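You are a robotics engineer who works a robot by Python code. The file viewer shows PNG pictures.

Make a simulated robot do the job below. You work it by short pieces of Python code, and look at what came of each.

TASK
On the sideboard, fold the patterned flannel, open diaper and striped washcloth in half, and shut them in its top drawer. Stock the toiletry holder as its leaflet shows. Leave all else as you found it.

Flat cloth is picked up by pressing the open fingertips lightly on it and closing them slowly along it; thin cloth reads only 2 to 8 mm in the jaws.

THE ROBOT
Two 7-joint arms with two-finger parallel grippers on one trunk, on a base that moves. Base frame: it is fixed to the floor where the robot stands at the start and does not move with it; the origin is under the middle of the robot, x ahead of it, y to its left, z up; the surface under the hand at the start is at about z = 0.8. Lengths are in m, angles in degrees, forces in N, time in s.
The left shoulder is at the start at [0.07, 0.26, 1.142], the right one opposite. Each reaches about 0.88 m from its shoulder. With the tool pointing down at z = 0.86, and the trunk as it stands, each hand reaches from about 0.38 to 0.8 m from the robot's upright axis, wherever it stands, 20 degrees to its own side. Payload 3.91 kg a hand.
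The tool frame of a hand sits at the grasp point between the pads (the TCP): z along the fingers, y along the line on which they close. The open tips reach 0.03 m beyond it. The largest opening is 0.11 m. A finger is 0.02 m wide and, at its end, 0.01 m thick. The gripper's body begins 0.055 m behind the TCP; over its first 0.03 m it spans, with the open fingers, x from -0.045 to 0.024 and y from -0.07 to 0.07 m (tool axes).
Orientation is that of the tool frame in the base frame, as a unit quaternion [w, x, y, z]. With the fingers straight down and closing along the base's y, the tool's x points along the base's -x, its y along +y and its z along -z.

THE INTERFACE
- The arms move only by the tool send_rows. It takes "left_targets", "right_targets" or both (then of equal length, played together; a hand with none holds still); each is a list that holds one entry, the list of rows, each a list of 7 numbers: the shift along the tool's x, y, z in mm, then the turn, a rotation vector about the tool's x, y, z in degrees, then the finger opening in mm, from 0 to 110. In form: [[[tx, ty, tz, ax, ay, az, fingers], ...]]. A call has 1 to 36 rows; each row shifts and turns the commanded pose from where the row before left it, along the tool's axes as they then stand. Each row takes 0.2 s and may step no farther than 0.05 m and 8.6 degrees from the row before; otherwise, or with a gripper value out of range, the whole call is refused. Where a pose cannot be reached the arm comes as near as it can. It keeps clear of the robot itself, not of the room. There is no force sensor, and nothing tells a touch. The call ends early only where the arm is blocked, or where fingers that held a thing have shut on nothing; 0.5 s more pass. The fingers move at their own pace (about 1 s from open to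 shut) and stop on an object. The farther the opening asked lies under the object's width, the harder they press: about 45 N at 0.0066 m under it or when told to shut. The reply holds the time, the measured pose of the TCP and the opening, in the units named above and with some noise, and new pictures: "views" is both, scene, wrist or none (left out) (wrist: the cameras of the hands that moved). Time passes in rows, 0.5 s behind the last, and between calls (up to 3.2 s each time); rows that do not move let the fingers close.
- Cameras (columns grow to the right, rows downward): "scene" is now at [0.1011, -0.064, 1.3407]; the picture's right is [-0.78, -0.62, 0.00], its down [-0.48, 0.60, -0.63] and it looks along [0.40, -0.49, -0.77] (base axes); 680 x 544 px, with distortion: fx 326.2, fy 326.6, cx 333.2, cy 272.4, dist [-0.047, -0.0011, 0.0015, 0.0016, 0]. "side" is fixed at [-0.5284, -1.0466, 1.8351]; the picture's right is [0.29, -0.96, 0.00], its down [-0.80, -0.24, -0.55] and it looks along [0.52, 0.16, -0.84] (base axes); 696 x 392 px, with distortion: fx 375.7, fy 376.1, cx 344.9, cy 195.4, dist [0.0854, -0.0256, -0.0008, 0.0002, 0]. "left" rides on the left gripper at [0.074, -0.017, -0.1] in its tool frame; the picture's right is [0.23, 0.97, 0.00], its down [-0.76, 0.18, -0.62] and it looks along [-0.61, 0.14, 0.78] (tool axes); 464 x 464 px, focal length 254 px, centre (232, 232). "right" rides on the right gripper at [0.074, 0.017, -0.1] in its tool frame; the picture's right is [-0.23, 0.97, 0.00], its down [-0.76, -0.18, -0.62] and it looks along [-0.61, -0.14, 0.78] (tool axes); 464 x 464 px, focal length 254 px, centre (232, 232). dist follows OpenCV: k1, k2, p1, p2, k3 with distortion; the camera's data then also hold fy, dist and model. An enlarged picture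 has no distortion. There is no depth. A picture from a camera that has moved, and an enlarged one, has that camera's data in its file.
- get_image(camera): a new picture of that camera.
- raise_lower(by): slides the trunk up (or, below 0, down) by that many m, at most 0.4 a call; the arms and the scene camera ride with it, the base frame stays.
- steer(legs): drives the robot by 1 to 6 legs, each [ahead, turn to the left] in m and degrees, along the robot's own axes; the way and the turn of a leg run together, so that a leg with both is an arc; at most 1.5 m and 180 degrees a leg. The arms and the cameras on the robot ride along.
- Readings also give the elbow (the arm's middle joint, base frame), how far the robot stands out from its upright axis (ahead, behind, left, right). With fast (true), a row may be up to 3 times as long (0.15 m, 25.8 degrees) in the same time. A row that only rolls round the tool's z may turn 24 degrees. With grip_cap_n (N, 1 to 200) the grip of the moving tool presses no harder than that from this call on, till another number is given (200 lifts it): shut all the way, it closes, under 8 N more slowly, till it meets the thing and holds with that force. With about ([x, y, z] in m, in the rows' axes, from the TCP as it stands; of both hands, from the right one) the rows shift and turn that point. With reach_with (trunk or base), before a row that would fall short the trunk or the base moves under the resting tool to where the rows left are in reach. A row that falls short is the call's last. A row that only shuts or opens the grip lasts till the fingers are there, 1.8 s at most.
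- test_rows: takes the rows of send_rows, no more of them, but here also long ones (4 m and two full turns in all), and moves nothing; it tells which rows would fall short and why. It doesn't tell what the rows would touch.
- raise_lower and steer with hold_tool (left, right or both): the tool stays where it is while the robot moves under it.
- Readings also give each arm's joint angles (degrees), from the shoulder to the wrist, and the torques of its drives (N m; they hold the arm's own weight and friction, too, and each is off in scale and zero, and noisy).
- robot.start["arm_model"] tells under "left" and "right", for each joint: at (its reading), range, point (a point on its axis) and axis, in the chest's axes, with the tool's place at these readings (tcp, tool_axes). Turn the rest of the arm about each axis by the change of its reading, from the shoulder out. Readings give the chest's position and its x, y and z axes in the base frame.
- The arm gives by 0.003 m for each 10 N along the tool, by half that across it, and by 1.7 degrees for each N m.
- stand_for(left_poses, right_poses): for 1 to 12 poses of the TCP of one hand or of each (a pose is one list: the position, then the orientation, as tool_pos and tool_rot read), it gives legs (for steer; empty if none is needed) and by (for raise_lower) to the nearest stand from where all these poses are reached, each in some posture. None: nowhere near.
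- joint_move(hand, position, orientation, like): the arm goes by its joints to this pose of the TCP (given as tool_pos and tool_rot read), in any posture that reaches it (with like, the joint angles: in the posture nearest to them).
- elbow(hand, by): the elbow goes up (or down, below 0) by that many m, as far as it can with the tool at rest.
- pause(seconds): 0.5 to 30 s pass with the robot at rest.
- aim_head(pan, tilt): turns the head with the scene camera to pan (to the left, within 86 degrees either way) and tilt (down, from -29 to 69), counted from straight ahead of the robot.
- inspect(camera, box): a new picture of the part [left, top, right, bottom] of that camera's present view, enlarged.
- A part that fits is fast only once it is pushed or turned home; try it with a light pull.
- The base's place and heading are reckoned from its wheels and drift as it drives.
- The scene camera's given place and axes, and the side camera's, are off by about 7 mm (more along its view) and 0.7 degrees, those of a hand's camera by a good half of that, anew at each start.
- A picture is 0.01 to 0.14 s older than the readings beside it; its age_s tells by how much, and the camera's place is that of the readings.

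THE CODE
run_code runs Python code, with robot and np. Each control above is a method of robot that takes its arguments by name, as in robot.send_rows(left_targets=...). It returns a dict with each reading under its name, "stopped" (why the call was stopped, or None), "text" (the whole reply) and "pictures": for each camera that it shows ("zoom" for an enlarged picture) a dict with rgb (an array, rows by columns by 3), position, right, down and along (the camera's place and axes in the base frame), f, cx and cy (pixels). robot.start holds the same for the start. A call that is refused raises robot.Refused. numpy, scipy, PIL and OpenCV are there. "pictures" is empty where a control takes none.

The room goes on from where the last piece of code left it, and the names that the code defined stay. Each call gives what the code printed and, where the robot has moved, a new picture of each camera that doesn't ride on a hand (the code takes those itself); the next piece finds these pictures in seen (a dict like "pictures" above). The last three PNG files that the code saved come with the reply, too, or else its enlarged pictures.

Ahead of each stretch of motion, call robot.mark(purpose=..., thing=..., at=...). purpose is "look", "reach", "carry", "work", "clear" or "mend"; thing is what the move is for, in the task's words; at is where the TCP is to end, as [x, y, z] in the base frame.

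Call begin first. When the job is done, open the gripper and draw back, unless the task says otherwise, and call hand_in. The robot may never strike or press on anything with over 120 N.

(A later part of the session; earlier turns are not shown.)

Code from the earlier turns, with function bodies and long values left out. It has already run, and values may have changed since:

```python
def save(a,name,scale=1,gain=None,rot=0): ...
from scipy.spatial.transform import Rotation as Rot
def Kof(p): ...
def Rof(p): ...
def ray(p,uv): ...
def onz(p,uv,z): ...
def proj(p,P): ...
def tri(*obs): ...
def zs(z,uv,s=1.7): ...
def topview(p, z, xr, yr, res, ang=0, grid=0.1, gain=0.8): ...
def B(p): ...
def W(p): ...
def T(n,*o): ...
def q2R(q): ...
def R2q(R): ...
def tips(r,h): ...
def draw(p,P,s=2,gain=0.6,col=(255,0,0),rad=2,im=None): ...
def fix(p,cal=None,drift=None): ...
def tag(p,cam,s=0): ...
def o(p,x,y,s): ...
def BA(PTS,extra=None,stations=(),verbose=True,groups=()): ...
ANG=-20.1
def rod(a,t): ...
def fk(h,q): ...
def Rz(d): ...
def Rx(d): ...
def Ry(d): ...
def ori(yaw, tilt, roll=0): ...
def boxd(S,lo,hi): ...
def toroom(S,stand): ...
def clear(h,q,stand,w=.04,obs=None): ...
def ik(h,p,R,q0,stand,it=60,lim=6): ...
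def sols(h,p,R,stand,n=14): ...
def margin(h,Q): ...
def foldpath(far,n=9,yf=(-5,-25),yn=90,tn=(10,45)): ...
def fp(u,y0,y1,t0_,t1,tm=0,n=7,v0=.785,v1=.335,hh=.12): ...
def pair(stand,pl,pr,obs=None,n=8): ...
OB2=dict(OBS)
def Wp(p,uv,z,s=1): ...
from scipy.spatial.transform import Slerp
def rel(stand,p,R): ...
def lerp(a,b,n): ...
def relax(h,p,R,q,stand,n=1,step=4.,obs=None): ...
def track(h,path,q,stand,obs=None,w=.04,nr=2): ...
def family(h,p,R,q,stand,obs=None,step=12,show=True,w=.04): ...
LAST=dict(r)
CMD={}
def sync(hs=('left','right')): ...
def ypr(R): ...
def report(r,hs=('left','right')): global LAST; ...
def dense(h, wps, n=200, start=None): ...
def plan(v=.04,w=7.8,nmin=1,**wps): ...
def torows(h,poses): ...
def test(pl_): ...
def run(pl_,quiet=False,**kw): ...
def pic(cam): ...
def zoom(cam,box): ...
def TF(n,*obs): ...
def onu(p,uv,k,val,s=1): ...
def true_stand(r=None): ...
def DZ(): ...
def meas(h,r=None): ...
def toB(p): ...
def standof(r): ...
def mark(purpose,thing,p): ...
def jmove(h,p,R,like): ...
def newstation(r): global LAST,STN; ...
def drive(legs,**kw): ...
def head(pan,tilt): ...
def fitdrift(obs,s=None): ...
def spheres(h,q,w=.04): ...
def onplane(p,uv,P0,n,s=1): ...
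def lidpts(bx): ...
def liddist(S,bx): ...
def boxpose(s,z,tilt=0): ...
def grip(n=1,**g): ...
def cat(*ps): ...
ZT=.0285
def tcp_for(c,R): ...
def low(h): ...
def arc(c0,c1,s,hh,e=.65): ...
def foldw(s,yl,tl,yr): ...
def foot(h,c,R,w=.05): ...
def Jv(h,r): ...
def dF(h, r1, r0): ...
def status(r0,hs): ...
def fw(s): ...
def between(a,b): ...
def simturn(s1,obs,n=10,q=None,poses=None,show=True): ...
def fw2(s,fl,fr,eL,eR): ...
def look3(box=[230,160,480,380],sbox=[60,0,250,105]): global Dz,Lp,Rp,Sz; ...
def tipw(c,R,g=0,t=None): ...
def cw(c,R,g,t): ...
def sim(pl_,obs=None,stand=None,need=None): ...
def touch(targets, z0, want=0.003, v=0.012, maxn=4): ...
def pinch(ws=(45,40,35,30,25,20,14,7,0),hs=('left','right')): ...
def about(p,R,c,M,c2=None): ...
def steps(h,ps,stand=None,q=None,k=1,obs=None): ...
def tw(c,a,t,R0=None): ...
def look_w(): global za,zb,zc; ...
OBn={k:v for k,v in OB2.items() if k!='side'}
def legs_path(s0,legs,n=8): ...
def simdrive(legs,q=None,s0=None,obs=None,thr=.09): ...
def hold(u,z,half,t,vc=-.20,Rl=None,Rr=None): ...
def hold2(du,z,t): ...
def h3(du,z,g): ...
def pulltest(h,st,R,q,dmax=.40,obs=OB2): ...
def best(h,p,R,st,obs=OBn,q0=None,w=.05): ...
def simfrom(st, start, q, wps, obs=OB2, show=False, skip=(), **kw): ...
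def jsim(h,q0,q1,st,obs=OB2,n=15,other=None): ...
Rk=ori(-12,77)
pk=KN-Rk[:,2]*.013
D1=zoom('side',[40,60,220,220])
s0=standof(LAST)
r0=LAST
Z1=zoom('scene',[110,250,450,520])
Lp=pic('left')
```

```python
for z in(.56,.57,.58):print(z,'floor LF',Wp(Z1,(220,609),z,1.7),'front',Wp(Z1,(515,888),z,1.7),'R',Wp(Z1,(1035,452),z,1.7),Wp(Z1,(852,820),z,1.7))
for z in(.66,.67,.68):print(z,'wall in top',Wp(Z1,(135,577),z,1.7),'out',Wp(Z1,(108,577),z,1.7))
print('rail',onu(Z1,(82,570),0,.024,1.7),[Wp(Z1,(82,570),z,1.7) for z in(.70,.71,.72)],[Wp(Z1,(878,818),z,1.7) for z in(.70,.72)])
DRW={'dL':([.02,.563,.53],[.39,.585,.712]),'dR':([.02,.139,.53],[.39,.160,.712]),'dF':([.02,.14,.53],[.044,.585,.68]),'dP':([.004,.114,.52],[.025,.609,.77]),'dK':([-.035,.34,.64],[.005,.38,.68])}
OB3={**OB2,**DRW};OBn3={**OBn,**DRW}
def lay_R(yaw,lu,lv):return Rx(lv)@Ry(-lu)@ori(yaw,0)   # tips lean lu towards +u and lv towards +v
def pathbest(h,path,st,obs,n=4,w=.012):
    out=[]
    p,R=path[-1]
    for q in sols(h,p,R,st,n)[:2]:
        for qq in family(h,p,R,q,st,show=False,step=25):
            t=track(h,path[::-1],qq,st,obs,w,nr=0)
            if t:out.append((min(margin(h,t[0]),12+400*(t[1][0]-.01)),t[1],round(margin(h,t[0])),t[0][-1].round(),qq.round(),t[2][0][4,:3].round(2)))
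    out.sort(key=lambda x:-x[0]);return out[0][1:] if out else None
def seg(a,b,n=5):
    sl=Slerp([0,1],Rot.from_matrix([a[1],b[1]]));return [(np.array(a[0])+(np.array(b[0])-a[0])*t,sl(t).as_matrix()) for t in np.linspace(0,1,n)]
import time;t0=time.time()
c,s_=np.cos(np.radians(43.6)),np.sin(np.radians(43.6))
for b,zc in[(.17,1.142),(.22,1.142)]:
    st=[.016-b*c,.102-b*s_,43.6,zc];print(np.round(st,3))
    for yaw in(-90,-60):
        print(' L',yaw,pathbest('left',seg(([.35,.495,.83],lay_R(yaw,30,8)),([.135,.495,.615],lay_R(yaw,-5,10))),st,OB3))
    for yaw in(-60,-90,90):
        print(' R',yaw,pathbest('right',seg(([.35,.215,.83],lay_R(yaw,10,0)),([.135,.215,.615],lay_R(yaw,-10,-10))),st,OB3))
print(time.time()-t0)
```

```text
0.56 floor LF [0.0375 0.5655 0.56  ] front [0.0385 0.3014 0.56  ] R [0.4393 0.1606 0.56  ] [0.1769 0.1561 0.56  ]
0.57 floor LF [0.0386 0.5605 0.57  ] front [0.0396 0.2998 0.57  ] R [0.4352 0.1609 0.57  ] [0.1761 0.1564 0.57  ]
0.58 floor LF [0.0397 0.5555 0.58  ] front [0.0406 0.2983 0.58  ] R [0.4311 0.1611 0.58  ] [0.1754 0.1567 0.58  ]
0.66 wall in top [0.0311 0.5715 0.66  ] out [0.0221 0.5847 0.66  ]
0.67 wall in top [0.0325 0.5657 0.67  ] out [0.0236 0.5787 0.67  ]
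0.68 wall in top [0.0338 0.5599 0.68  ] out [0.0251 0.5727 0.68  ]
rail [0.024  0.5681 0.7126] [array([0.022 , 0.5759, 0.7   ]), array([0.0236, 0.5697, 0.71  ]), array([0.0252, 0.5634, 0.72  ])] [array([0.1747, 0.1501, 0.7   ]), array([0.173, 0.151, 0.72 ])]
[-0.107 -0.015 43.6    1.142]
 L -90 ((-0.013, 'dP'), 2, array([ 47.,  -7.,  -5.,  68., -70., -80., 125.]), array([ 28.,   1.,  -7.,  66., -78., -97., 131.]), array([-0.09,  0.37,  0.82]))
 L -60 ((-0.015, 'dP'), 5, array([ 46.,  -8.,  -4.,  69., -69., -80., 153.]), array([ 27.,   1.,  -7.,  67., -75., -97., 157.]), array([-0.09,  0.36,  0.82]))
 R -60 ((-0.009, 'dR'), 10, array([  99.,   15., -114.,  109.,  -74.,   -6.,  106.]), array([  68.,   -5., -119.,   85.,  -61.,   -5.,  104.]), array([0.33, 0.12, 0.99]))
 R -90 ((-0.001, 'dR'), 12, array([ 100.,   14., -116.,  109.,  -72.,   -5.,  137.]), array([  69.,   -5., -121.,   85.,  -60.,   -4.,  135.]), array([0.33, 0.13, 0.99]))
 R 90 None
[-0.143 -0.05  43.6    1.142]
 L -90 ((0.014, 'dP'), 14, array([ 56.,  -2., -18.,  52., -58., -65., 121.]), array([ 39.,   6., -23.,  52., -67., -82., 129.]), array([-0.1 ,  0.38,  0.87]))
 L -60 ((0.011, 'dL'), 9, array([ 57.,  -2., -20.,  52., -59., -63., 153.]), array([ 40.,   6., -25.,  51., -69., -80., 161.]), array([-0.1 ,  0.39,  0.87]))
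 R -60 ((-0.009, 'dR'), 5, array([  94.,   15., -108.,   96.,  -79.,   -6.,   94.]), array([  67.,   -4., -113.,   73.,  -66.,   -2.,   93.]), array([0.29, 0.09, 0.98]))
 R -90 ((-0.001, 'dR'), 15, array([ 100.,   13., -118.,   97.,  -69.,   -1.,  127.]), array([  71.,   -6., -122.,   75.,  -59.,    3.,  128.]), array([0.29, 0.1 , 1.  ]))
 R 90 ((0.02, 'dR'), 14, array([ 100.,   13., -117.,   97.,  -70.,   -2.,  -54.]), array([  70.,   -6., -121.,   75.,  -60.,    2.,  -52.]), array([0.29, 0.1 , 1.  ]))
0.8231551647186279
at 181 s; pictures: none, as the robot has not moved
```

```python
DRW={'dL':([.02,.562,.53],[.39,.58,.718]),'dR':([.02,.142,.53],[.39,.159,.718]),'dF':([.02,.14,.53],[.037,.58,.676]),'dP':([.004,.114,.52],[.025,.609,.77]),'dK':([-.035,.34,.64],[.005,.38,.68])}
OB3={**OB2,**DRW};OBn3={**OBn,**DRW}
def handpts(h,p,R,w=.01):
    P=[[x,y,z,0] for x in(-.045,-.01,.024) for y in np.linspace(-.07,.07,5) for z in(-.055,-.085)]
    P+=[[x,s*(w/2+.012),z,0] for x in(-.01,.01) for s in(-1,1) for z in(-.04,0,.028)]
    sy=-.017 if h=='left' else .017
    P+=[[.085,sy,-.108,.024],[.05,sy*.6,-.125,.012],[-.005,0,-.11,.045],[0,0,-.15,.05],[0,0,-.19,.062]]
    P=np.array(P,float);P[:,:3]=P[:,:3]@R.T+p;return P
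def hclear(h,p,R,obs,w=.01):
    P=handpts(h,p,R,w);d={n:boxd(P,*b).min() for n,b in obs.items()};n=min(d,key=d.get);return round(float(d[n]),3),n
WALLS={**DRW,'side':OB2['side']}
for h,v,sg in(('left',.498,1),('right',.222,-1)):
  for yaw in((-90,-70,90,70) if h=='left' else(-90,-65,-40,-15)):
    print(h,yaw,[(lv,zt,hclear(h,np.array([.125,v,zt])-lay_R(yaw,-8,sg*lv)[:,2]*ZT,lay_R(yaw,-8,sg*lv),WALLS,.03)) for lv in(0,12,22) for zt in(.58,.605)])
for b,zc in[(.19,1.142),(.23,1.142),(.21,1.1),(.21,1.2)]:
    st=[.016-b*c,.102-b*s_,43.6,zc];print(np.round(st,3))
    for yaw in(-90,-70,90):
      for p,R in(([.35,.498,.83],lay_R(yaw,30,5)),([.125,.498,.615],lay_R(yaw,0,5))):
        F=family('left',np.array(p),R,np.array([90,10,-110,70,-60,0,-150. if yaw<0 else 0]),st,show=False,step=15)
        F=sorted(F,key=lambda q:-margin('left',q[None]));print('  L',yaw,len(F),F and (F[0].round(),round(margin('left',F[0][None]))))
```

```text
left -90 [(0, 0.58, (0.014, 'dL')), (0, 0.605, (0.019, 'dL')), (12, 0.58, (0.03, 'dF')), (12, 0.605, (0.034, 'dF')), (22, 0.58, (0.03, 'dF')), (22, 0.605, (0.031, 'dF'))]
left -70 [(0, 0.58, (-0.002, 'dL')), (0, 0.605, (-0.002, 'dL')), (12, 0.58, (0.015, 'dL')), (12, 0.605, (0.015, 'dL')), (22, 0.58, (0.019, 'dF')), (22, 0.605, (0.03, 'dF'))]
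left 90 [(0, 0.58, (-0.021, 'dL')), (0, 0.605, (0.001, 'dL')), (12, 0.58, (-0.007, 'dL')), (12, 0.605, (0.016, 'dL')), (22, 0.58, (0.018, 'dL')), (22, 0.605, (0.03, 'dF'))]
left 70 [(0, 0.58, (-0.02, 'dL')), (0, 0.605, (-0.003, 'dL')), (12, 0.58, (-0.011, 'dL')), (12, 0.605, (0.012, 'dL')), (22, 0.58, (0.015, 'dL')), (22, 0.605, (0.021, 'dF'))]
right -90 [(0, 0.58, (-0.019, 'dR')), (0, 0.605, (0.001, 'dR')), (12, 0.58, (-0.007, 'dR')), (12, 0.605, (0.016, 'dR')), (22, 0.58, (0.018, 'dR')), (22, 0.605, (0.03, 'dF'))]
right -65 [(0, 0.58, (-0.02, 'dR')), (0, 0.605, (-0.004, 'dR')), (12, 0.58, (-0.012, 'dR')), (12, 0.605, (0.011, 'dR')), (22, 0.58, (0.014, 'dR')), (22, 0.605, (0.022, 'dF'))]
right -40 [(0, 0.58, (-0.029, 'dR')), (0, 0.605, (-0.009, 'dR')), (12, 0.58, (-0.001, 'dR')), (12, 0.605, (0.011, 'dR')), (22, 0.58, (0.021, 'dF')), (22, 0.605, (0.031, 'dR'))]
right -15 [(0, 0.58, (-0.006, 'dR')), (0, 0.605, (-0.006, 'dR')), (12, 0.58, (0.008, 'dR')), (12, 0.605, (0.008, 'dR')), (22, 0.58, (0.025, 'dR')), (22, 0.605, (0.025, 'dR'))]
[-0.122 -0.029 43.6    1.142]
  L -90 4 (array([  98.,    6., -130.,   70.,  -29.,    3., -153.]), 17)
  L -90 4 (array([  79.,   14., -132.,   74.,  -46.,   -4., -159.]), 13)
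  L -70 8 (array([  92.,   10., -116.,   68.,  -40.,   -2., -143.]), 29)
  L -70 7 (array([  73.,   18., -118.,   72.,  -55.,  -11., -147.]), 25)
  L 90 25 (array([  87.,   11., -103.,   66.,  -48.,   -8.,    9.]), 34)
  L 90 10 (array([  72.,   18., -115.,   71.,  -57.,  -12.,   11.]), 27)
[-0.151 -0.057 43.6    1.142]
  L -90 4 (array([  95.,    2., -132.,   55.,  -28.,   12., -156.]), 15)
  L -90 3 (array([  78.,   10., -134.,   62.,  -45.,    4., -163.]), 9)
  L -70 7 (array([  90.,    5., -117.,   52.,  -39.,    6., -148.]), 24)
  L -70 6 (array([  73.,   13., -119.,   59.,  -54.,   -3., -153.]), 19)
  L 90 23 (array([ 83.,   6., -94.,  47., -52.,  -5.,  -5.]), 29)
  L 90 24 (array([  72.,   14., -117.,   58.,  -56.,   -5.,    5.]), 28)
[-0.136 -0.043 43.6    1.1  ]
  L -90 4 (array([ 101.,    5., -129.,   66.,  -32.,    8., -154.]), 18)
  L -90 4 (array([  84.,   14., -131.,   75.,  -49.,   -1., -159.]), 13)
  L -70 8 (array([  96.,    8., -115.,   63.,  -43.,    3., -144.]), 28)
  L -70 8 (array([  78.,   18., -117.,   73.,  -59.,   -8., -147.]), 25)
  L 90 26 (array([  91.,   10., -102.,   61.,  -51.,   -3.,    8.]), 33)
  L 90 8 (array([  77.,   18., -114.,   73.,  -60.,   -9.,   12.]), 24)
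[-0.136 -0.043 43.6    1.2  ]
  L -90 4 (array([  90.,    2., -134.,   57.,  -24.,    6., -155.]), 13)
  L -90 2 (array([  71.,    8., -137.,   55.,  -40.,    4., -164.]), 8)
  L -70 6 (array([  85.,    5., -118.,   55.,  -35.,    1., -148.]), 24)
  L -70 5 (array([  66.,   11., -121.,   52.,  -49.,   -4., -155.]), 17)
  L 90 22 (array([ 74.,   8., -85.,  49., -50., -14., -13.]), 31)
  L 90 22 (array([ 32.,   8., -21.,  52., -48., -72., -71.]), 31)
at 181 s; pictures: none, as the robot has not moved
```

```python
Z1=zoom('scene',[265,150,465,310]);Rp=pic('right')
tv=topview(fix(Z1),0.809,(0.39,0.86),(0.2,0.6),0.0005,ANG,0.05,1.0);save(tv,'a.png',1.0)
tv=topview(fix(Rp),0.809,(0.39,0.86),(0.2,0.6),0.0005,ANG,0.05,1.0);save(tv,'b.png',1.0)
save(Rp['rgb'],'c.png',2)
```

```text
at 181 s; pictures: a.png, b.png, c.png
```

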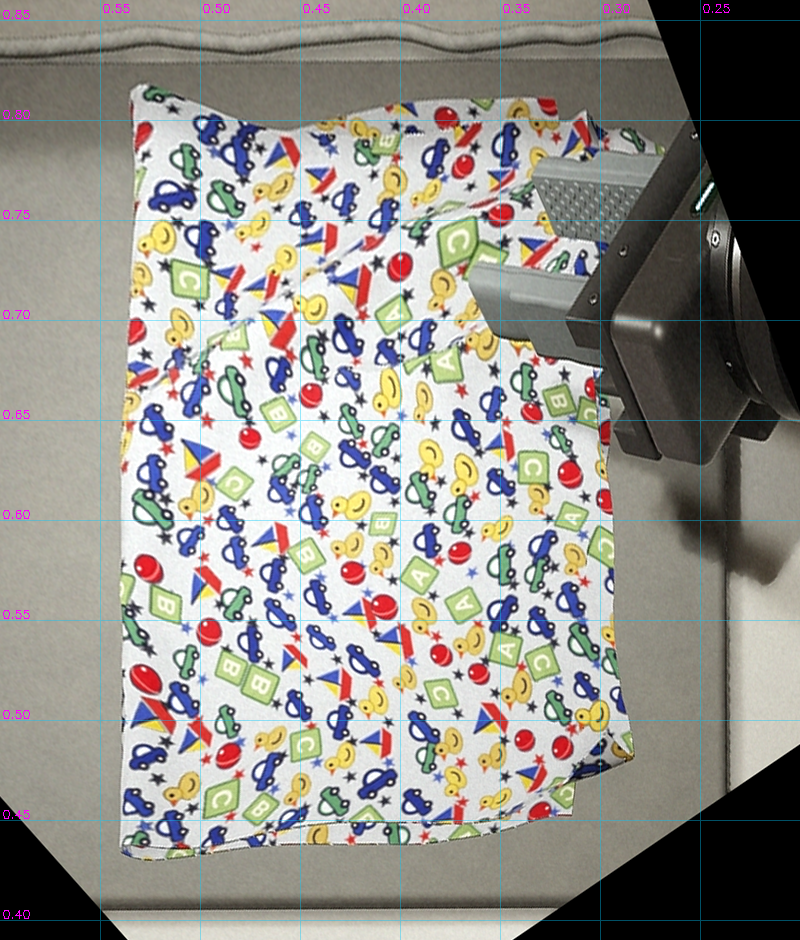

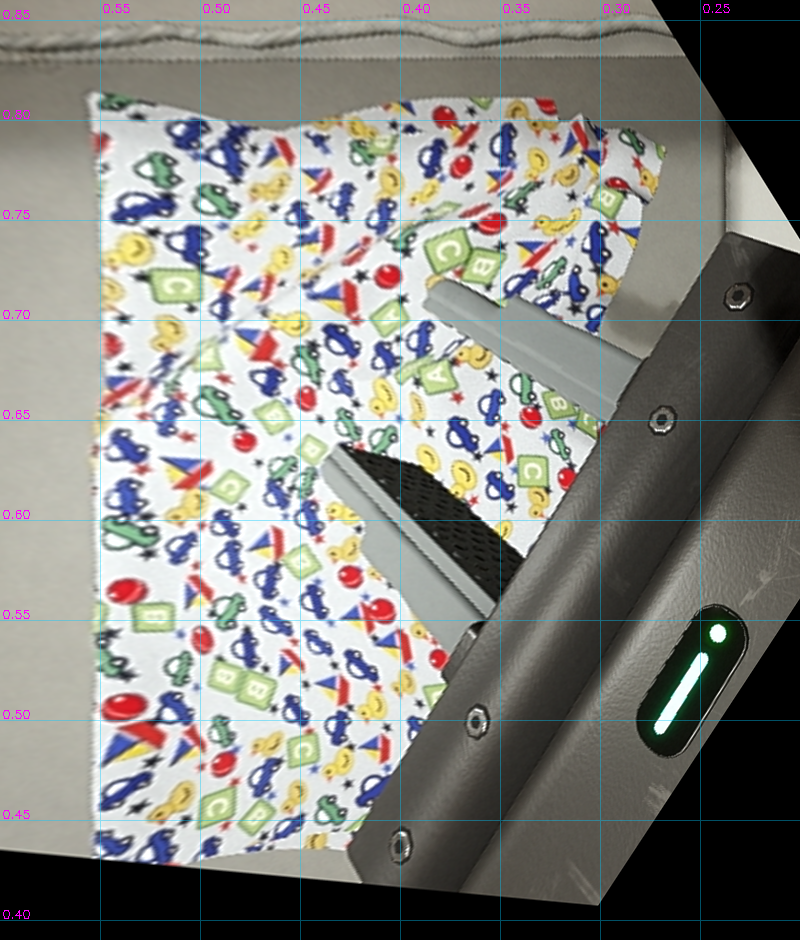

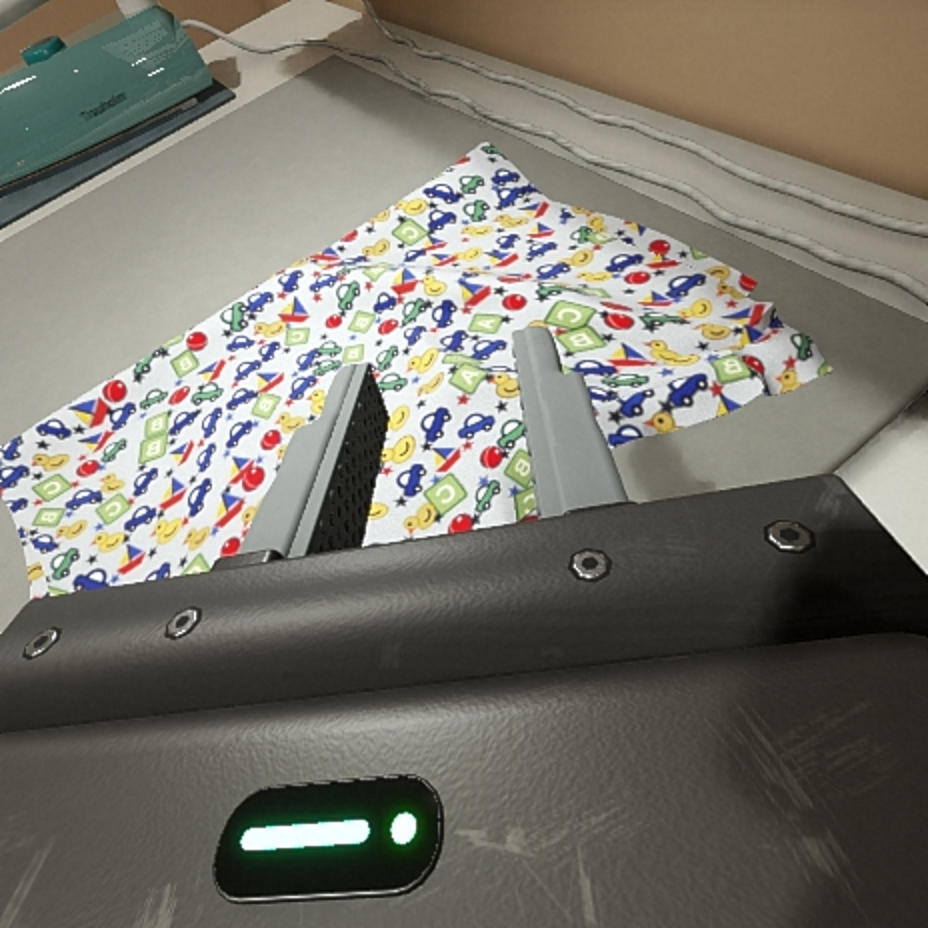

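```python
s0=standof(LAST);qL=np.array(LAST['left_joint angles']);qR=np.array(LAST['right_joint angles'])
RLp=Rx(-2)@ori(0,32);RRp=Rx(-1.5)@ori(27,60)
cL=np.array([.487,.521,.8145]);cR=np.array([.765,.521,.8145])
pk1=CMD['left'][0]
wL=[(pk1-Rk[:,2]*.04,Rk,55,.8),(np.array([-.085,.47,.69]),ori(-8,72),55,2),(np.array([-.05,.55,.83]),ori(-5,60),50,3.5),(np.array([.22,.56,.92]),ori(0,42),46,6),cw(cL+[-.01,0,.035],RLp,46,8.5)]
wR=[(*CMD['right'],40,4),cw(cR+[-.02,-.02,.035],RRp,76,8.5)]
r=simfrom(s0,{'left':(*CMD['left'],55)},{'left':qL,'right':qR},dict(left=wL,right=wR),obs=OB3,show=True)
if r:steps('left',r[0]['left'],s0,qL,2,OB3);steps('right',r[0]['right'],s0,qR,4,OB3)
```

```text
left IK fails
0 [-0.053  0.361  0.664] [  -7.   61.  -99.  107.   47.   28. -161.] 0.0 dK 0.034 elb [-0.35  0.55  0.93]
2 [-0.082  0.423  0.679] [  -7.   69.  -97.  108.   49.   30. -154.] 0.0 dK 0.072 elb [-0.37  0.57  0.98]
4 [-0.083  0.493  0.71 ] [  -2.   79.  -95.  113.   45.   26. -148.] 0.0 dP 0.098 elb [-0.37  0.6   1.04]
6 [-0.069  0.531  0.777] [   4.   91.  -92.  125.   37.   19. -145.] 0.0001 dP 0.087 elb [-0.37  0.61  1.12]
8 [-0.037  0.552  0.843] [   9.  102.  -84.  138.   25.    7. -138.] 0.0001 dP 0.098 elb [-0.38  0.61  1.19]
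10 [0.032 0.556 0.88 ] [  24.   98.  -70.  142.    0.   -7. -119.] 0.0169 ltab 0.105 elb [-0.37  0.61  1.16]
12 [0.107 0.559 0.904] [  83.   82. -104.  142.  -25.  -18.  -95.] 0.0237 ltab 0.118 elb [-0.31  0.66  1.12]
14 [0.184 0.56  0.918] [ 119.   53. -144.  142.  -15.  -31.  -73.] 0.0002 lbox 0.148 elb [-0.15  0.7   1.24]
16 [0.262 0.559 0.919] [ 119.   36. -141.  132.  -18.  -26.  -57.] 0.0001 lbox 0.151 elb [-0.04  0.69  1.28]
18 [0.34  0.55  0.914] [ 117.   23. -137.  119.  -20.  -19.  -49.] 0.0 side 0.135 elb [0.04 0.66 1.28]
20 [0.416 0.535 0.898] [ 113.   12. -134.  104.  -22.  -10.  -44.] 0.0 side 0.11 elb [0.1  0.62 1.27]
22 [0.47  0.522 0.879] [ 109.    4. -133.   90.  -24.   -3.  -43.] 0.0 side 0.091 elb [0.15 0.59 1.24]
at 181 s; pictures: none, as the robot has not moved
```

```python
wL=[(pk1-Rk[:,2]*.04,Rk,55,.8),(np.array([-.085,.47,.70]),ori(-10,77),55,2),(np.array([-.05,.545,.815]),ori(-10,78),50,3.4),(np.array([.08,.56,.86]),ori(-8,74),48,4.8),(np.array([.29,.55,.89]),ori(-3,58),46,7),cw(cL+[-.01,0,.035],RLp,46,9.5)]
wR=[(*CMD['right'],40,5),cw(cR+[-.02,-.02,.035],RRp,76,9.5)]
r=simfrom(s0,{'left':(*CMD['left'],55)},{'left':qL,'right':qR},dict(left=wL,right=wR),obs=OB3,show=True)
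if r:steps('left',r[0]['left'],s0,qL,3,OB3);steps('right',r[0]['right'],s0,qR,6,OB3)
q1=r[1]
# pinch
rp=simfrom(s0,{h:r[0][h][-1] for h in r[0]},q1,dict(left=[cw(cL,RLp,46,1)],right=[cw(cR,RRp,76,1)]),obs=OBn3)
# lift and swing
def swing(phi,mid,z,tl,tr,g=0,t=1,half=.135):
    d=np.array([np.cos(np.radians(phi)),np.sin(np.radians(phi)),0]);m=np.array([*mid,z])
    RL=ori(phi*.94,tl);RR=ori(27+phi,tr)
    return (m-d*half-RL[:,2]*.02,RL,g,t),(m+d*half-RR[:,2]*.02,RR,g,t)
SW=[swing(-3,(.622,.495),.865,32,62,t=1),swing(-20,(.55,.44),.94,32,64,t=2.5),swing(-38,(.46,.40),1.02,35,62,t=4),swing(-46,(.44,.40),1.085,40,60,t=5)]
st={h:(*rp[0][h][-1][:2],0) for h in rp[0]}
rs_=simfrom(s0,st,rp[1],dict(left=[x[0] for x in SW],right=[x[1] for x in SW]),obs=OBn3,show=True)
if rs_:steps('left',rs_[0]['left'],s0,rp[1]['left'],3,OBn3);steps('right',rs_[0]['right'],s0,rp[1]['right'],2,OBn3)
```

```text
left 22 [ 79.  13. -78.  84. -67. -23. -71.] (0.035, 'dK') m 8 elb [0.12 0.63 1.08]
   right 22 [  58.   19.  -61.   72.   -6.  -69. -106.] (0.047, 'shelf') m 18 elb [0.54 0.11 0.96]
   between 0.071
0 [-0.054  0.361  0.664] [  -7.   61.  -99.  107.   48.   28. -161.] 0.0 dK 0.035 elb [-0.35  0.55  0.93]
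3 [-0.085  0.461  0.696] [  -5.   72.  -96.  106.   50.   35. -148.] 0.0 dK 0.09 elb [-0.37  0.58  1.  ]
6 [-0.065  0.532  0.787] [   2.   87.  -92.  118.   44.   34. -141.] 0.0 dP 0.083 elb [-0.37  0.61  1.09]
9 [0.026 0.558 0.848] [  13.   90.  -81.  130.   28.   17. -136.] 0.0 dP 0.068 elb [-0.37  0.62  1.11]
12 [0.143 0.559 0.873] [  28.   77.  -69.  136.    4.  -11. -124.] 0.0001 dP 0.089 elb [-0.32  0.64  1.05]
15 [0.261 0.552 0.889] [  51.   56.  -68.  131.  -27.  -32. -100.] 0.0001 lbox 0.097 elb [-0.18  0.68  1.  ]
18 [0.38  0.54  0.889] [ 71.  32. -74. 112. -55. -32. -75.] 0.0001 lbox 0.084 elb [-0.    0.69  1.04]
21 [0.47  0.522 0.879] [ 79.  13. -78.  84. -67. -23. -71.] 0.0 side 0.091 elb [0.12 0.63 1.08]
0 [0.623 0.29  0.905] [  35.   60.  -55.  125.   -0.  -47. -112.] 0.0 shelf 0.048 elb [ 0.56 -0.17  0.98]
6 [0.623 0.29  0.905] [  35.   60.  -55.  125.   -0.  -47. -112.] 0.0 shelf 0.048 elb [ 0.56 -0.17  0.98]
12 [0.624 0.293 0.904] [  36.   58.  -56.  126.   -1.  -52. -111.] 0.0 shelf 0.047 elb [ 0.56 -0.16  0.97]
18 [0.682 0.405 0.886] [  49.   35.  -57.  101.   -9.  -71. -106.] 0.0001 shelf 0.057 elb [ 0.56 -0.    0.94]
21 [0.727 0.493 0.872] [  58.   19.  -61.   72.   -6.  -69. -106.] 0.0 shelf 0.062 elb [0.54 0.11 0.96]
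   left 2 [ 76.  11. -80.  80. -62. -23. -76.] (0.076, 'sidelow') m 19 elb [0.12 0.62 1.06]
   right 2 [  60.   15.  -64.   59.   -3.  -60. -106.] (0.053, 'sidelow') m 38 elb [0.53 0.14 0.96]
   between 0.063
   left 12 [ 95.  30. -62. 104. -78.  18. -94.] (0.093, 'sidelow') m 6 elb [0.02 0.69 1.19]
   right IK fails
0 [0.746 0.501 0.852] [  59.   17.  -65.   64.   -2.  -63. -106.] 0.0 sidelow 0.067 elb [0.54 0.13 0.96]
2 [0.72  0.45  0.901] [  59.   24.  -66.   83.    3.  -82. -103.] 0.0001 shelf 0.043 elb [0.56 0.09 0.97]
4 [0.672 0.403 0.938] [  62.   27.  -71.   98.    6. -102.  -99.] 0.0 shelf 0.007 elb [0.57 0.07 0.99]
6 [0.619 0.362 0.976] [  60.   28.  -67.  109.    0. -113.  -93.] 0.034 shelf 0.0 elb [0.57 0.06 0.98]
8 [0.563 0.327 1.015] [  52.   32.  -54.  120.  -10. -113.  -88.] 0.1091 shelf 0.006 elb [0.57 0.02 0.95]
10 [0.523 0.31  1.077] [  53.   33.  -49.  126.  -10. -113.  -89.] 0.1765 shelf 0.014 elb [0.57 0.02 0.96]
11 [0.517 0.309 1.095] [  53.   33.  -47.  126.  -10. -113.  -90.] 0.191 shelf 0.011 elb [0.57 0.02 0.96]
at 181 s; pictures: none, as the robot has not moved
```

```python
def tipwp(c,R,g,t):return (np.array(c,float)-R[:,2]*.022,R,g,t)
def evalpath(h,start,q,wps,st,obs,n=26):
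    P_,R_,G_=dense(h,wps,n,start);t=track(h,list(zip(P_,R_.as_matrix())),q,st,obs,.012,nr=0)
    if t is None:return -99,None
    m=margin(h,t[0]);return min(m,(t[1][0]-.01)*600),t
RL1=ori(-6,38);RR1=ori(24,66)
C1=dict(left=[tipwp((.455,.475,.895),RL1,0,1)],right=[tipwp((.722,.445,.895),RR1,0,1)])
rc=simfrom(s0,st,rp[1],C1,obs=OBn3)
b=.2;G=[s0[0]-b*c,s0[1]-b*s_,s0[2],s0[3]];dG=np.array([-b*c,-b*s_,0])
simdrive([[-b,0]],q=rc[1],obs=OB3)
stG={h:(rc[0][h][-1][0]+dG,rc[0][h][-1][1]) for h in rc[0]};print(stG['left'][0],stG['right'][0])
rng_=np.random.default_rng(0)
def wpsR(x):return [tipwp((.45,.255,.975),lay_R(*x[0:3]),0,1.2),tipwp((.355,.222,1.05),lay_R(*x[3:6]),0,2.4),tipwp((.35,.222,.815),lay_R(*x[6:9]),0,4.2)]
def wpsL(x):return [tipwp((.31,.44,.985),lay_R(*x[0:3]),0,1.2),tipwp((.345,.495,1.05),lay_R(*x[3:6]),0,2.4),tipwp((.35,.498,.815),lay_R(*x[6:9]),0,4.2)]
OBtop={k:v for k,v in OB3.items() if k!='side'};OBtop['side']=([.385,-.39,0],[.93,1.12,.8])
def opt(h,wf,x0,pref,last,it=120):
    def f(x):
        s,t=evalpath(h,stG[h],rc[1][h],wf(x)+last,G,{k:v for k,v in OBtop.items() if k not in('dL','dR','dF')});return min(s,16)-.0006*np.sum((x-pref)**2),s,t
    bx=np.array(x0,float);bf=f(bx)
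    for i in range(it):
        x=bx+rng_.normal(0,12,len(bx))*(rng_.random(len(bx))<.5);fx=f(x)
        if fx[0]>bf[0]:bx,bf=x,fx
    print(h,bx.round(),round(bf[1],1),bf[2] and (bf[2][1],bf[2][0][::5].round()));return bx
t0=time.time()
xR=opt('right',wpsR,[0,40,15,-30,20,10,-60,10,0],np.array([-5,35,5,-45,15,-5,-65,10,-10]),[tipwp((.125,.222,.605),lay_R(-70,-12,-20),0,6.5)],250)
xL=opt('left',wpsL,[-30,40,0,-60,40,5,-80,25,5],np.array([-45,30,0,-75,25,0,-82,20,5]),[tipwp((.125,.498,.605),lay_R(-82,3,7),0,6.5)],250)
print(time.time()-t0)
```

```text
left 4 [ 80.  16. -76. 101. -68. -27. -66.] (0.088, 'sidelow') m 16 elb [0.1  0.65 1.08]
   right 4 [  60.   29.  -72.   91.    6.  -79. -104.] (0.043, 'shelf') m 36 elb [0.57 0.06 0.97]
   between 0.066
end [-0.129 -0.036 43.595  1.141] {('right', 'shelf'): 0.043, ('right', 'planter'): 0.063, ('right', 'heap'): 0.048}
[0.2967 0.3385 0.9123] [0.5588 0.2989 0.9039]
right [ -4.  34.   1. -44.  13.   2. -67.   6.  -8.] -99 None
left [-44.  32.   3. -72.  25.  -1. -78.  22.   4.] -1.8 ((0.007, 'dP'), array([[  80.,   16.,  -76.,  101.,  -68.,  -27.,  -66.],
       [  97.,   18.,  -81.,   86.,  -74.,   -9., -114.],
       [ 107.,    6.,  -91.,   50.,  -76.,   13., -158.],
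       [  91.,    7.,  -97.,   55.,  -62.,   -0., -162.],
       [  80.,    6., -105.,   52.,  -58.,   -4., -166.],
       [  71.,   21., -110.,   74.,  -58.,  -17., -162.]]))
8.849785327911377
at 181 s; pictures: none, as the robot has not moved
```

```python
def show(h,start,q,wps,st,obs,n=16):
    P_,R_,G_=dense(h,wps,n,start);return steps(h,list(zip(P_,R_.as_matrix())),st,q,1,obs)
show('right',stG['right'],rc[1]['right'],wpsR([10,45,20,-20,35,15,-60,10,0])+[tipwp((.125,.222,.605),lay_R(-70,-12,-20),0,6.5)],G,OBtop)
for p,R in [tipwp((.355,.222,1.05),lay_R(-30,20,5),0,0)[:2],tipwp((.355,.222,1.05),lay_R(-10,40,20),0,0)[:2],tipwp((.35,.222,.815),lay_R(-60,10,0),0,0)[:2],tipwp((.125,.222,.605),lay_R(-70,-12,-20),0,0)[:2]]:
    print(p.round(3))
    for q in sols('right',p,R,G,10)[:1]:family('right',p,R,q,G,OB3,step=25)
```

```text
0 [0.559 0.299 0.904] [  60.   29.  -72.   91.    6.  -79. -104.] 0.0 side 0.092 elb [ 0.43 -0.08  0.97]
1 [0.51  0.279 0.936] [  54.   26.  -58.  102.    2.  -94. -105.] 0.0 side 0.07 elb [ 0.41 -0.08  0.95]
2 [0.465 0.261 0.967] [  51.   21.  -49.  110.    4. -109. -107.] 0.0 side 0.054 elb [ 0.39 -0.05  0.93]
3 [0.425 0.246 0.997] [  47.   16.  -40.  116.    0. -113. -104.] 0.0321 side 0.034 elb [ 0.37 -0.04  0.91]
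4 [0.382 0.231 1.033] [  45.   14.  -37.  122.    0. -113.  -97.] 0.0773 side 0.024 elb [ 0.35 -0.04  0.89]
5 [0.348 0.219 1.062] [  43.   12.  -34.  127.    0. -113.  -89.] 0.1123 side 0.019 elb [ 0.34 -0.03  0.88]
6 [0.343 0.217 1.062] [  41.   10.  -32.  126.    2. -113.  -83.] 0.1272 side 0.019 elb [ 0.33 -0.03  0.87]
7 [0.343 0.218 1.017] [  38.   13.  -37.  124.   12. -113.  -77.] 0.1271 side 0.009 elb [ 0.33 -0.06  0.86]
8 [0.345 0.22  0.948] [  31.   11.  -35.  119.   12. -113.  -69.] 0.1094 side 0.021 elb [ 0.3  -0.07  0.83]
9 [0.346 0.221 0.876] [  27.    7.  -32.  112.   12. -113.  -63.] 0.0844 side 0.049 elb [ 0.26 -0.06  0.82]
10 [0.345 0.222 0.822] [  25.    3.  -28.  105.   12. -113.  -60.] 0.0669 side 0.005 elb [ 0.24 -0.06  0.81]
11 [0.329 0.224 0.777] [  23.    1.  -29.   98.   12. -113.  -57.] 0.0585 side -0.001 elb [ 0.22 -0.05  0.8 ]
12 [0.295 0.225 0.735] [  21.   -2.  -30.   92.   12. -113.  -53.] 0.0518 chest 0.01 elb [ 0.2  -0.04  0.8 ]
13 [0.249 0.226 0.695] [  19.   -6.  -32.   87.   11. -113.  -48.] 0.0446 chest -0.011 elb [ 0.17 -0.03  0.8 ]
14 [0.192 0.228 0.658] [  16.  -12.  -28.   80.    0. -113.  -36.] 0.0342 chest -0.041 elb [ 0.13 -0.02  0.8 ]
15 [0.13  0.229 0.625] [  14.  -17.  -29.   73.    0. -113.  -30.] 0.02 chest -0.064 elb [ 0.1  -0.01  0.8 ]
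[0.347 0.22  1.071]
    [ 147.    1. -140.  112.  -44.   24.   82.] elb [ 0.26 -0.01  1.45] m 7 chest 0.103
    [ 139.    8. -126.  110.  -61.   20.   78.] elb [ 0.31 -0.02  1.42] m 21 chest 0.116
    [ 130.   13. -112.  109.  -78.   16.   75.] elb [ 0.35 -0.01  1.38] m 6 chest 0.129
[0.341 0.216 1.066]
    [ 154.  -12. -145.  127.  -41.   -3.   88.] elb [0.17 0.02 1.46] m 2 head 0.045
    [ 146.   -3. -133.  126.  -59.   -4.   87.] elb [0.24 0.01 1.44] m 14 chest 0.089
    [ 136.    3. -119.  126.  -76.   -6.   86.] elb [0.3  0.02 1.4 ] m 8 chest 0.102
[0.346 0.222 0.837]
    [  97.   14. -110.  100.  -78.   -5.   99.] elb [0.42 0.03 1.17] m 6 shelf 0.117
    [ 106.   10. -125.  102.  -63.    1.  103.] elb [0.4  0.05 1.22] m 21 shelf 0.139
    [ 113.    3. -139.  104.  -47.    6.  108.] elb [0.36 0.07 1.27] m 8 chest 0.124
[0.13  0.229 0.625]
    [  62.  -11. -103.   57.  -82.   -0.   96.] elb [0.26 0.12 0.96] m 2 dR 0.016
    [  68.  -13. -118.   62.  -71.   12.  103.] elb [0.27 0.13 0.99] m 10 dR 0.016
    [  74.  -16. -131.   67.  -57.   21.  113.] elb [0.26 0.15 1.02] m 7 dR 0.016
    [  80.  -20. -144.   71.  -42.   28.  123.] elb [0.25 0.16 1.05] m 3 dR 0.016
at 181 s; pictures: none, as the robot has not moved
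```

```python
pRpre=wR[-1]
print('pre-pinch family');FR=family('right',pRpre[0],pRpre[1],q1['right'],s0,OBn3,step=14)
print('after backing');FG=family('right',*stG['right'],rc[1]['right'],G,OBn3,step=18)
```

```text
pre-pinch family
    [  99.    4. -141.   68.  -42.  -34.   -4.] elb [0.53 0.22 1.18] m 6 shelf 0.007
    [  96.    8. -132.   68.  -44.  -38.  -12.] elb [0.54 0.2  1.16] m 15 shelf -0.008
    [  93.   12. -122.   67.  -44.  -43.  -20.] elb [0.55 0.18 1.14] m 25 shelf -0.02
    [  89.   15. -113.   67.  -44.  -48.  -29.] elb [0.56 0.17 1.12] m 34 shelf -0.03
    [  85.   17. -104.   68.  -43.  -52.  -37.] elb [0.57 0.16 1.1 ] m 40 shelf -0.036
    [ 81.  19. -96.  68. -41. -56. -46.] elb [0.57 0.14 1.08] m 42 shelf -0.036
    [ 77.  20. -88.  69. -38. -60. -56.] elb [0.57 0.13 1.06] m 43 shelf -0.023
    [ 72.  21. -81.  70. -33. -63. -65.] elb [0.57 0.13 1.04] m 44 shelf -0.005
    [ 68.  21. -75.  71. -27. -65. -75.] elb [0.57 0.12 1.01] m 44 shelf 0.015
    [ 65.  21. -69.  71. -21. -67. -86.] elb [0.56 0.11 1.  ] m 44 shelf 0.035
    [ 61.  20. -65.  72. -13. -68. -96.] elb [0.55 0.11 0.98] m 43 shelf 0.05
    [  58.   19.  -61.   72.   -6.  -69. -106.] elb [0.54 0.11 0.96] m 42 shelf 0.062
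    [  55.   17.  -57.   72.    2.  -69. -117.] elb [0.53 0.11 0.95] m 40 shelf 0.063
    [  53.   15.  -53.   72.   10.  -68. -127.] elb [0.52 0.12 0.93] m 38 shelf 0.063
    [  51.   13.  -49.   72.   18.  -67. -138.] elb [0.51 0.12 0.92] m 34 shelf 0.063
    [  49.   10.  -45.   71.   25.  -66. -148.] elb [0.49 0.13 0.91] m 24 sidelow 0.054
    [  47.    7.  -40.   70.   31.  -64. -159.] elb [0.47 0.14 0.9 ] m 13 sidelow 0.045
    [  45.    3.  -34.   69.   36.  -61. -169.] elb [0.46 0.16 0.89] m 3 sidelow 0.038
after backing
    [ 105.    7. -142.   87.  -54.  -48.   14.] elb [0.39 0.06 1.21] m 5 shelf 0.097
    [ 100.   13. -130.   86.  -58.  -54.    5.] elb [0.41 0.03 1.19] m 17 shelf 0.097
    [  95.   18. -118.   86.  -59.  -59.   -5.] elb [0.43 0.01 1.16] m 25 shelf 0.097
    [  89.   22. -107.   86.  -58.  -65.  -15.] elb [ 0.44 -0.01  1.13] m 26 shelf 0.091
    [ 83.  25. -97.  86. -55. -70. -27.] elb [ 0.45 -0.03  1.1 ] m 29 shelf 0.085
    [ 78.  27. -88.  87. -49. -73. -39.] elb [ 0.45 -0.04  1.07] m 35 shelf 0.086
    [ 73.  29. -82.  89. -41. -76. -52.] elb [ 0.45 -0.06  1.04] m 39 shelf 0.094
    [ 69.  29. -78.  90. -30. -78. -65.] elb [ 0.44 -0.07  1.02] m 37 shelf 0.096
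    [ 65.  30. -75.  91. -19. -79. -78.] elb [ 0.44 -0.08  1.  ] m 36 shelf 0.096
    [ 62.  30. -73.  91.  -6. -79. -91.] elb [ 0.44 -0.08  0.99] m 36 shelf 0.096
    [  60.   29.  -72.   91.    6.  -79. -104.] elb [ 0.43 -0.08  0.97] m 36 shelf 0.096
    [  57.   28.  -71.   91.   18.  -79. -116.] elb [ 0.42 -0.08  0.96] m 36 shelf 0.096
    [  55.   26.  -69.   90.   30.  -78. -129.] elb [ 0.41 -0.07  0.95] m 37 sidelow 0.091
    [  52.   23.  -65.   89.   41.  -76. -143.] elb [ 0.4  -0.06  0.93] m 29 sidelow 0.074
    [  49.   19.  -60.   87.   49.  -73. -156.] elb [ 0.38 -0.05  0.91] m 16 sidelow 0.056
    [  45.   15.  -53.   86.   56.  -69. -169.] elb [ 0.35 -0.04  0.89] m 3 sidelow 0.039
at 181 s; pictures: none, as the robot has not moved
```

```python
qRhi=FG[1];rc[1]['right_lo']=rc[1]['right'].copy();rc[1]['right']=qRhi
t0=time.time()
lastR=[tipwp((.13,.222,.605),lay_R(-70,-12,-20),0,6.5)];lastL=[tipwp((.13,.498,.605),lay_R(-80,-3,7),0,6.5)]
show('right',stG['right'],qRhi,wpsR([-4,36,6,-40,18,2,-65,6,-8])+lastR,G,OBtop)
show('left',stG['left'],rc[1]['left'],wpsL([-44,32,3,-70,25,-1,-78,22,4])+lastL,G,OBtop)
```

```text
0 [0.559 0.299 0.904] [ 100.   13. -130.   86.  -58.  -54.    5.] 0.0002 side 0.092 elb [0.41 0.03 1.19]
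1 [0.511 0.281 0.937] [ 102.   13. -116.   91.  -82.  -43.   24.] 0.0 shelf 0.107 elb [0.41 0.04 1.2 ]
2 [0.467 0.264 0.969] [ 112.    9. -121.   97.  -81.  -21.   39.] 0.0001 shelf 0.127 elb [0.38 0.04 1.27]
3 [0.428 0.25  1.   ] [ 118.    9. -118.   99.  -82.   -5.   49.] 0.0 chest 0.127 elb [0.37 0.03 1.31]
4 [0.386 0.235 1.037] [ 125.    9. -115.  104.  -82.    7.   63.] 0.0 chest 0.121 elb [0.35 0.02 1.35]
5 [0.354 0.223 1.066] [ 128.   11. -111.  105.  -82.   16.   75.] 0.0001 chest 0.124 elb [0.35 0.   1.37]
6 [0.348 0.221 1.065] [ 127.   12. -110.  104.  -82.   20.   82.] 0.0 chest 0.127 elb [ 0.36 -0.    1.36]
7 [0.348 0.222 1.02 ] [ 122.   11. -112.  103.  -81.   18.   88.] 0.0 chest 0.129 elb [0.37 0.01 1.33]
8 [0.348 0.223 0.95 ] [ 114.   10. -114.  101.  -78.   14.   94.] 0.0001 chest 0.136 elb [0.38 0.03 1.28]
9 [0.348 0.224 0.877] [ 106.    9. -117.   96.  -75.   11.   98.] 0.0001 side 0.098 elb [0.39 0.05 1.23]
10 [0.347 0.225 0.822] [  99.    8. -119.   90.  -72.   10.   99.] 0.0001 side 0.042 elb [0.39 0.06 1.19]
11 [0.33  0.226 0.777] [  94.    6. -121.   85.  -71.   11.   98.] 0.0001 side 0.008 elb [0.38 0.08 1.15]
12 [0.297 0.227 0.734] [  88.    2. -121.   80.  -69.   12.   99.] 0.0001 side 0.009 elb [0.37 0.09 1.11]
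13 [0.251 0.228 0.694] [  83.   -2. -122.   76.  -68.   13.  102.] 0.0001 side 0.048 elb [0.34 0.11 1.08]
14 [0.196 0.229 0.658] [  77.   -7. -122.   71.  -67.   14.  104.] 0.0002 dR 0.043 elb [0.31 0.12 1.04]
15 [0.135 0.229 0.625] [  71.  -13. -123.   64.  -67.   16.  106.] 0.0 dR 0.016 elb [0.27 0.14 1.  ]
0 [0.297 0.338 0.912] [ 80.  16. -76. 101. -68. -27. -66.] 0.0 side 0.159 elb [-0.04  0.51  1.08]
1 [0.297 0.38  0.948] [ 86.  17. -77.  96. -71. -20. -81.] 0.0001 chest 0.169 elb [-0.05  0.52  1.12]
2 [0.298 0.416 0.981] [ 92.  18. -79.  91. -73. -14. -98.] 0.0001 chest 0.171 elb [-0.05  0.52  1.16]
3 [0.299 0.445 1.01 ] [  97.   18.  -81.   86.  -74.   -9. -114.] 0.0001 chest 0.169 elb [-0.05  0.52  1.19]
4 [0.314 0.472 1.042] [ 101.   15.  -83.   73.  -75.   -1. -130.] 0.0 chest 0.159 elb [-0.04  0.5   1.22]
5 [0.331 0.492 1.066] [ 106.    9.  -87.   57.  -77.    8. -148.] 0.0001 chest 0.14 elb [-0.02  0.47  1.25]
6 [0.337 0.496 1.064] [ 107.    6.  -91.   50.  -77.   12. -156.] 0.0002 chest 0.131 elb [-0.    0.46  1.25]
7 [0.339 0.496 1.019] [ 103.    7.  -92.   54.  -74.    8. -157.] 0.0001 chest 0.138 elb [-0.    0.47  1.23]
8 [0.341 0.496 0.948] [  97.    8.  -94.   57.  -68.    3. -158.] 0.0 chest 0.144 elb [0.   0.47 1.18]
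9 [0.342 0.497 0.875] [  91.    7.  -97.   56.  -63.   -1. -161.] 0.0 side 0.108 elb [0.01 0.47 1.14]
10 [0.341 0.497 0.821] [  86.    4. -100.   51.  -59.   -1. -165.] 0.0002 side 0.055 elb [0.02 0.46 1.11]
11 [0.325 0.497 0.776] [  83.    2. -104.   46.  -60.   -0. -167.] 0.0 side 0.024 elb [0.03 0.45 1.09]
12 [0.293 0.496 0.734] [  80.    3. -106.   47.  -61.   -2. -167.] 0.0001 side 0.033 elb [0.02 0.45 1.07]
13 [0.247 0.496 0.694] [  77.    6. -107.   52.  -62.   -5. -165.] 0.0001 dL 0.049 elb [0.   0.46 1.05]
14 [0.192 0.496 0.659] [  74.   10. -108.   59.  -63.   -9. -163.] 0.0001 dL 0.026 elb [-0.02  0.48  1.03]
15 [0.131 0.495 0.627] [  71.   15. -110.   66.  -64.  -13. -161.] 0.0001 dL 0.02 elb [-0.05  0.49  1.01]
at 181 s; pictures: none, as the robot has not moved
```

```python
r0=LAST;P=plan(v=.01,left=[(pk-[.40,.003,0],Rk,0)]);run(P,quiet=True);status(r0,['left'])
DOUT=pk[0]-meas('left')[0][0];print('out',DOUT)
du=DOUT-.378
DRW={'dL':([.02-du,.562,.53],[.39,.58,.718]),'dR':([.02-du,.142,.53],[.39,.159,.718]),'dF':([.02-du,.14,.53],[.037-du,.58,.676]),'dP':([.004-du,.114,.52],[.025-du,.609,.77]),'dK':([-.035-du,.34,.64],[.005-du,.38,.68])}
OB3={**OB2,**DRW};OBn3={**OBn,**DRW}
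mark('clear','top drawer knob',CMD['left'][0]-Rk[:,2]*.04)
pk1=meas('left')[0];run({'left':[(pk1,Rk,55)]},quiet=True,grip_cap_n=200)
wL=[(pk1-Rk[:,2]*.04,Rk,55,.8),(np.array([-.10,.47,.70]),ori(-10,77),55,2),(np.array([-.07,.545,.82]),ori(-10,78),50,3.4),(np.array([.07,.56,.86]),ori(-8,75),48,4.8),(np.array([.29,.55,.89]),ori(-3,58),46,7),cw(cL+[-.01,0,.035],RLp,46,9.5)]
wR=[(*CMD['right'],40,5),cw(cR+[-.02,-.02,.035],RRp,76,9.5)]
P=plan(left=wL,right=wR);sim(P,OB3,need=.025)
mark('reach','patterned flannel',tcp_for(cL,RLp));run(P)
look3([265,150,465,310],[60,0,250,105])
```

```text
left tip [-0.0265  0.3544  0.6465] err [ 2.2 -0.1  1.1] dF [ 4.   0.  -0.8] grip 0.0359
out 0.39779034995013474
sim left 23 (array([ 79.,  12., -77.,  84., -68., -23., -72.]), (0.033, 'dK'), 8)
sim right 23 (array([  58.,   19.,  -61.,   72.,   -6.,  -69., -106.]), (0.047, 'shelf'), 18)
  between arms 0.071
t 188.6 stopped None stand [ 0.016  0.102 43.595  1.141]
  left [0.47   0.5216 0.8792] [-2.8 32.  -3.5] err [ 0.1 -0.4  0.6] 0.2 grip 0.046 
     q [ 79.4  12.5 -78.2  84.4 -67.  -22.8 -70.8] elb [0.1  0.63 1.08] side 0.092 
     tq [23.93, 0.16, 9.08, 2.65, 1.13, -0.25, -0.05]
  right [0.727  0.4924 0.8721] [26.3 59.3 -1.5] err [-0.2 -0.1 -0. ] 0.1 grip 0.0766 
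     q [  58.2   19.   -60.7   72.4   -5.7  -68.7 -106.3] elb [0.52 0.11 0.96] shelf 0.062 
     tq [25.18, 1.62, 7.06, 4.62, 1.34, 0.29, 0.03]
at 189 s; pictures: scene, side, a.png, b.png, c.png
```

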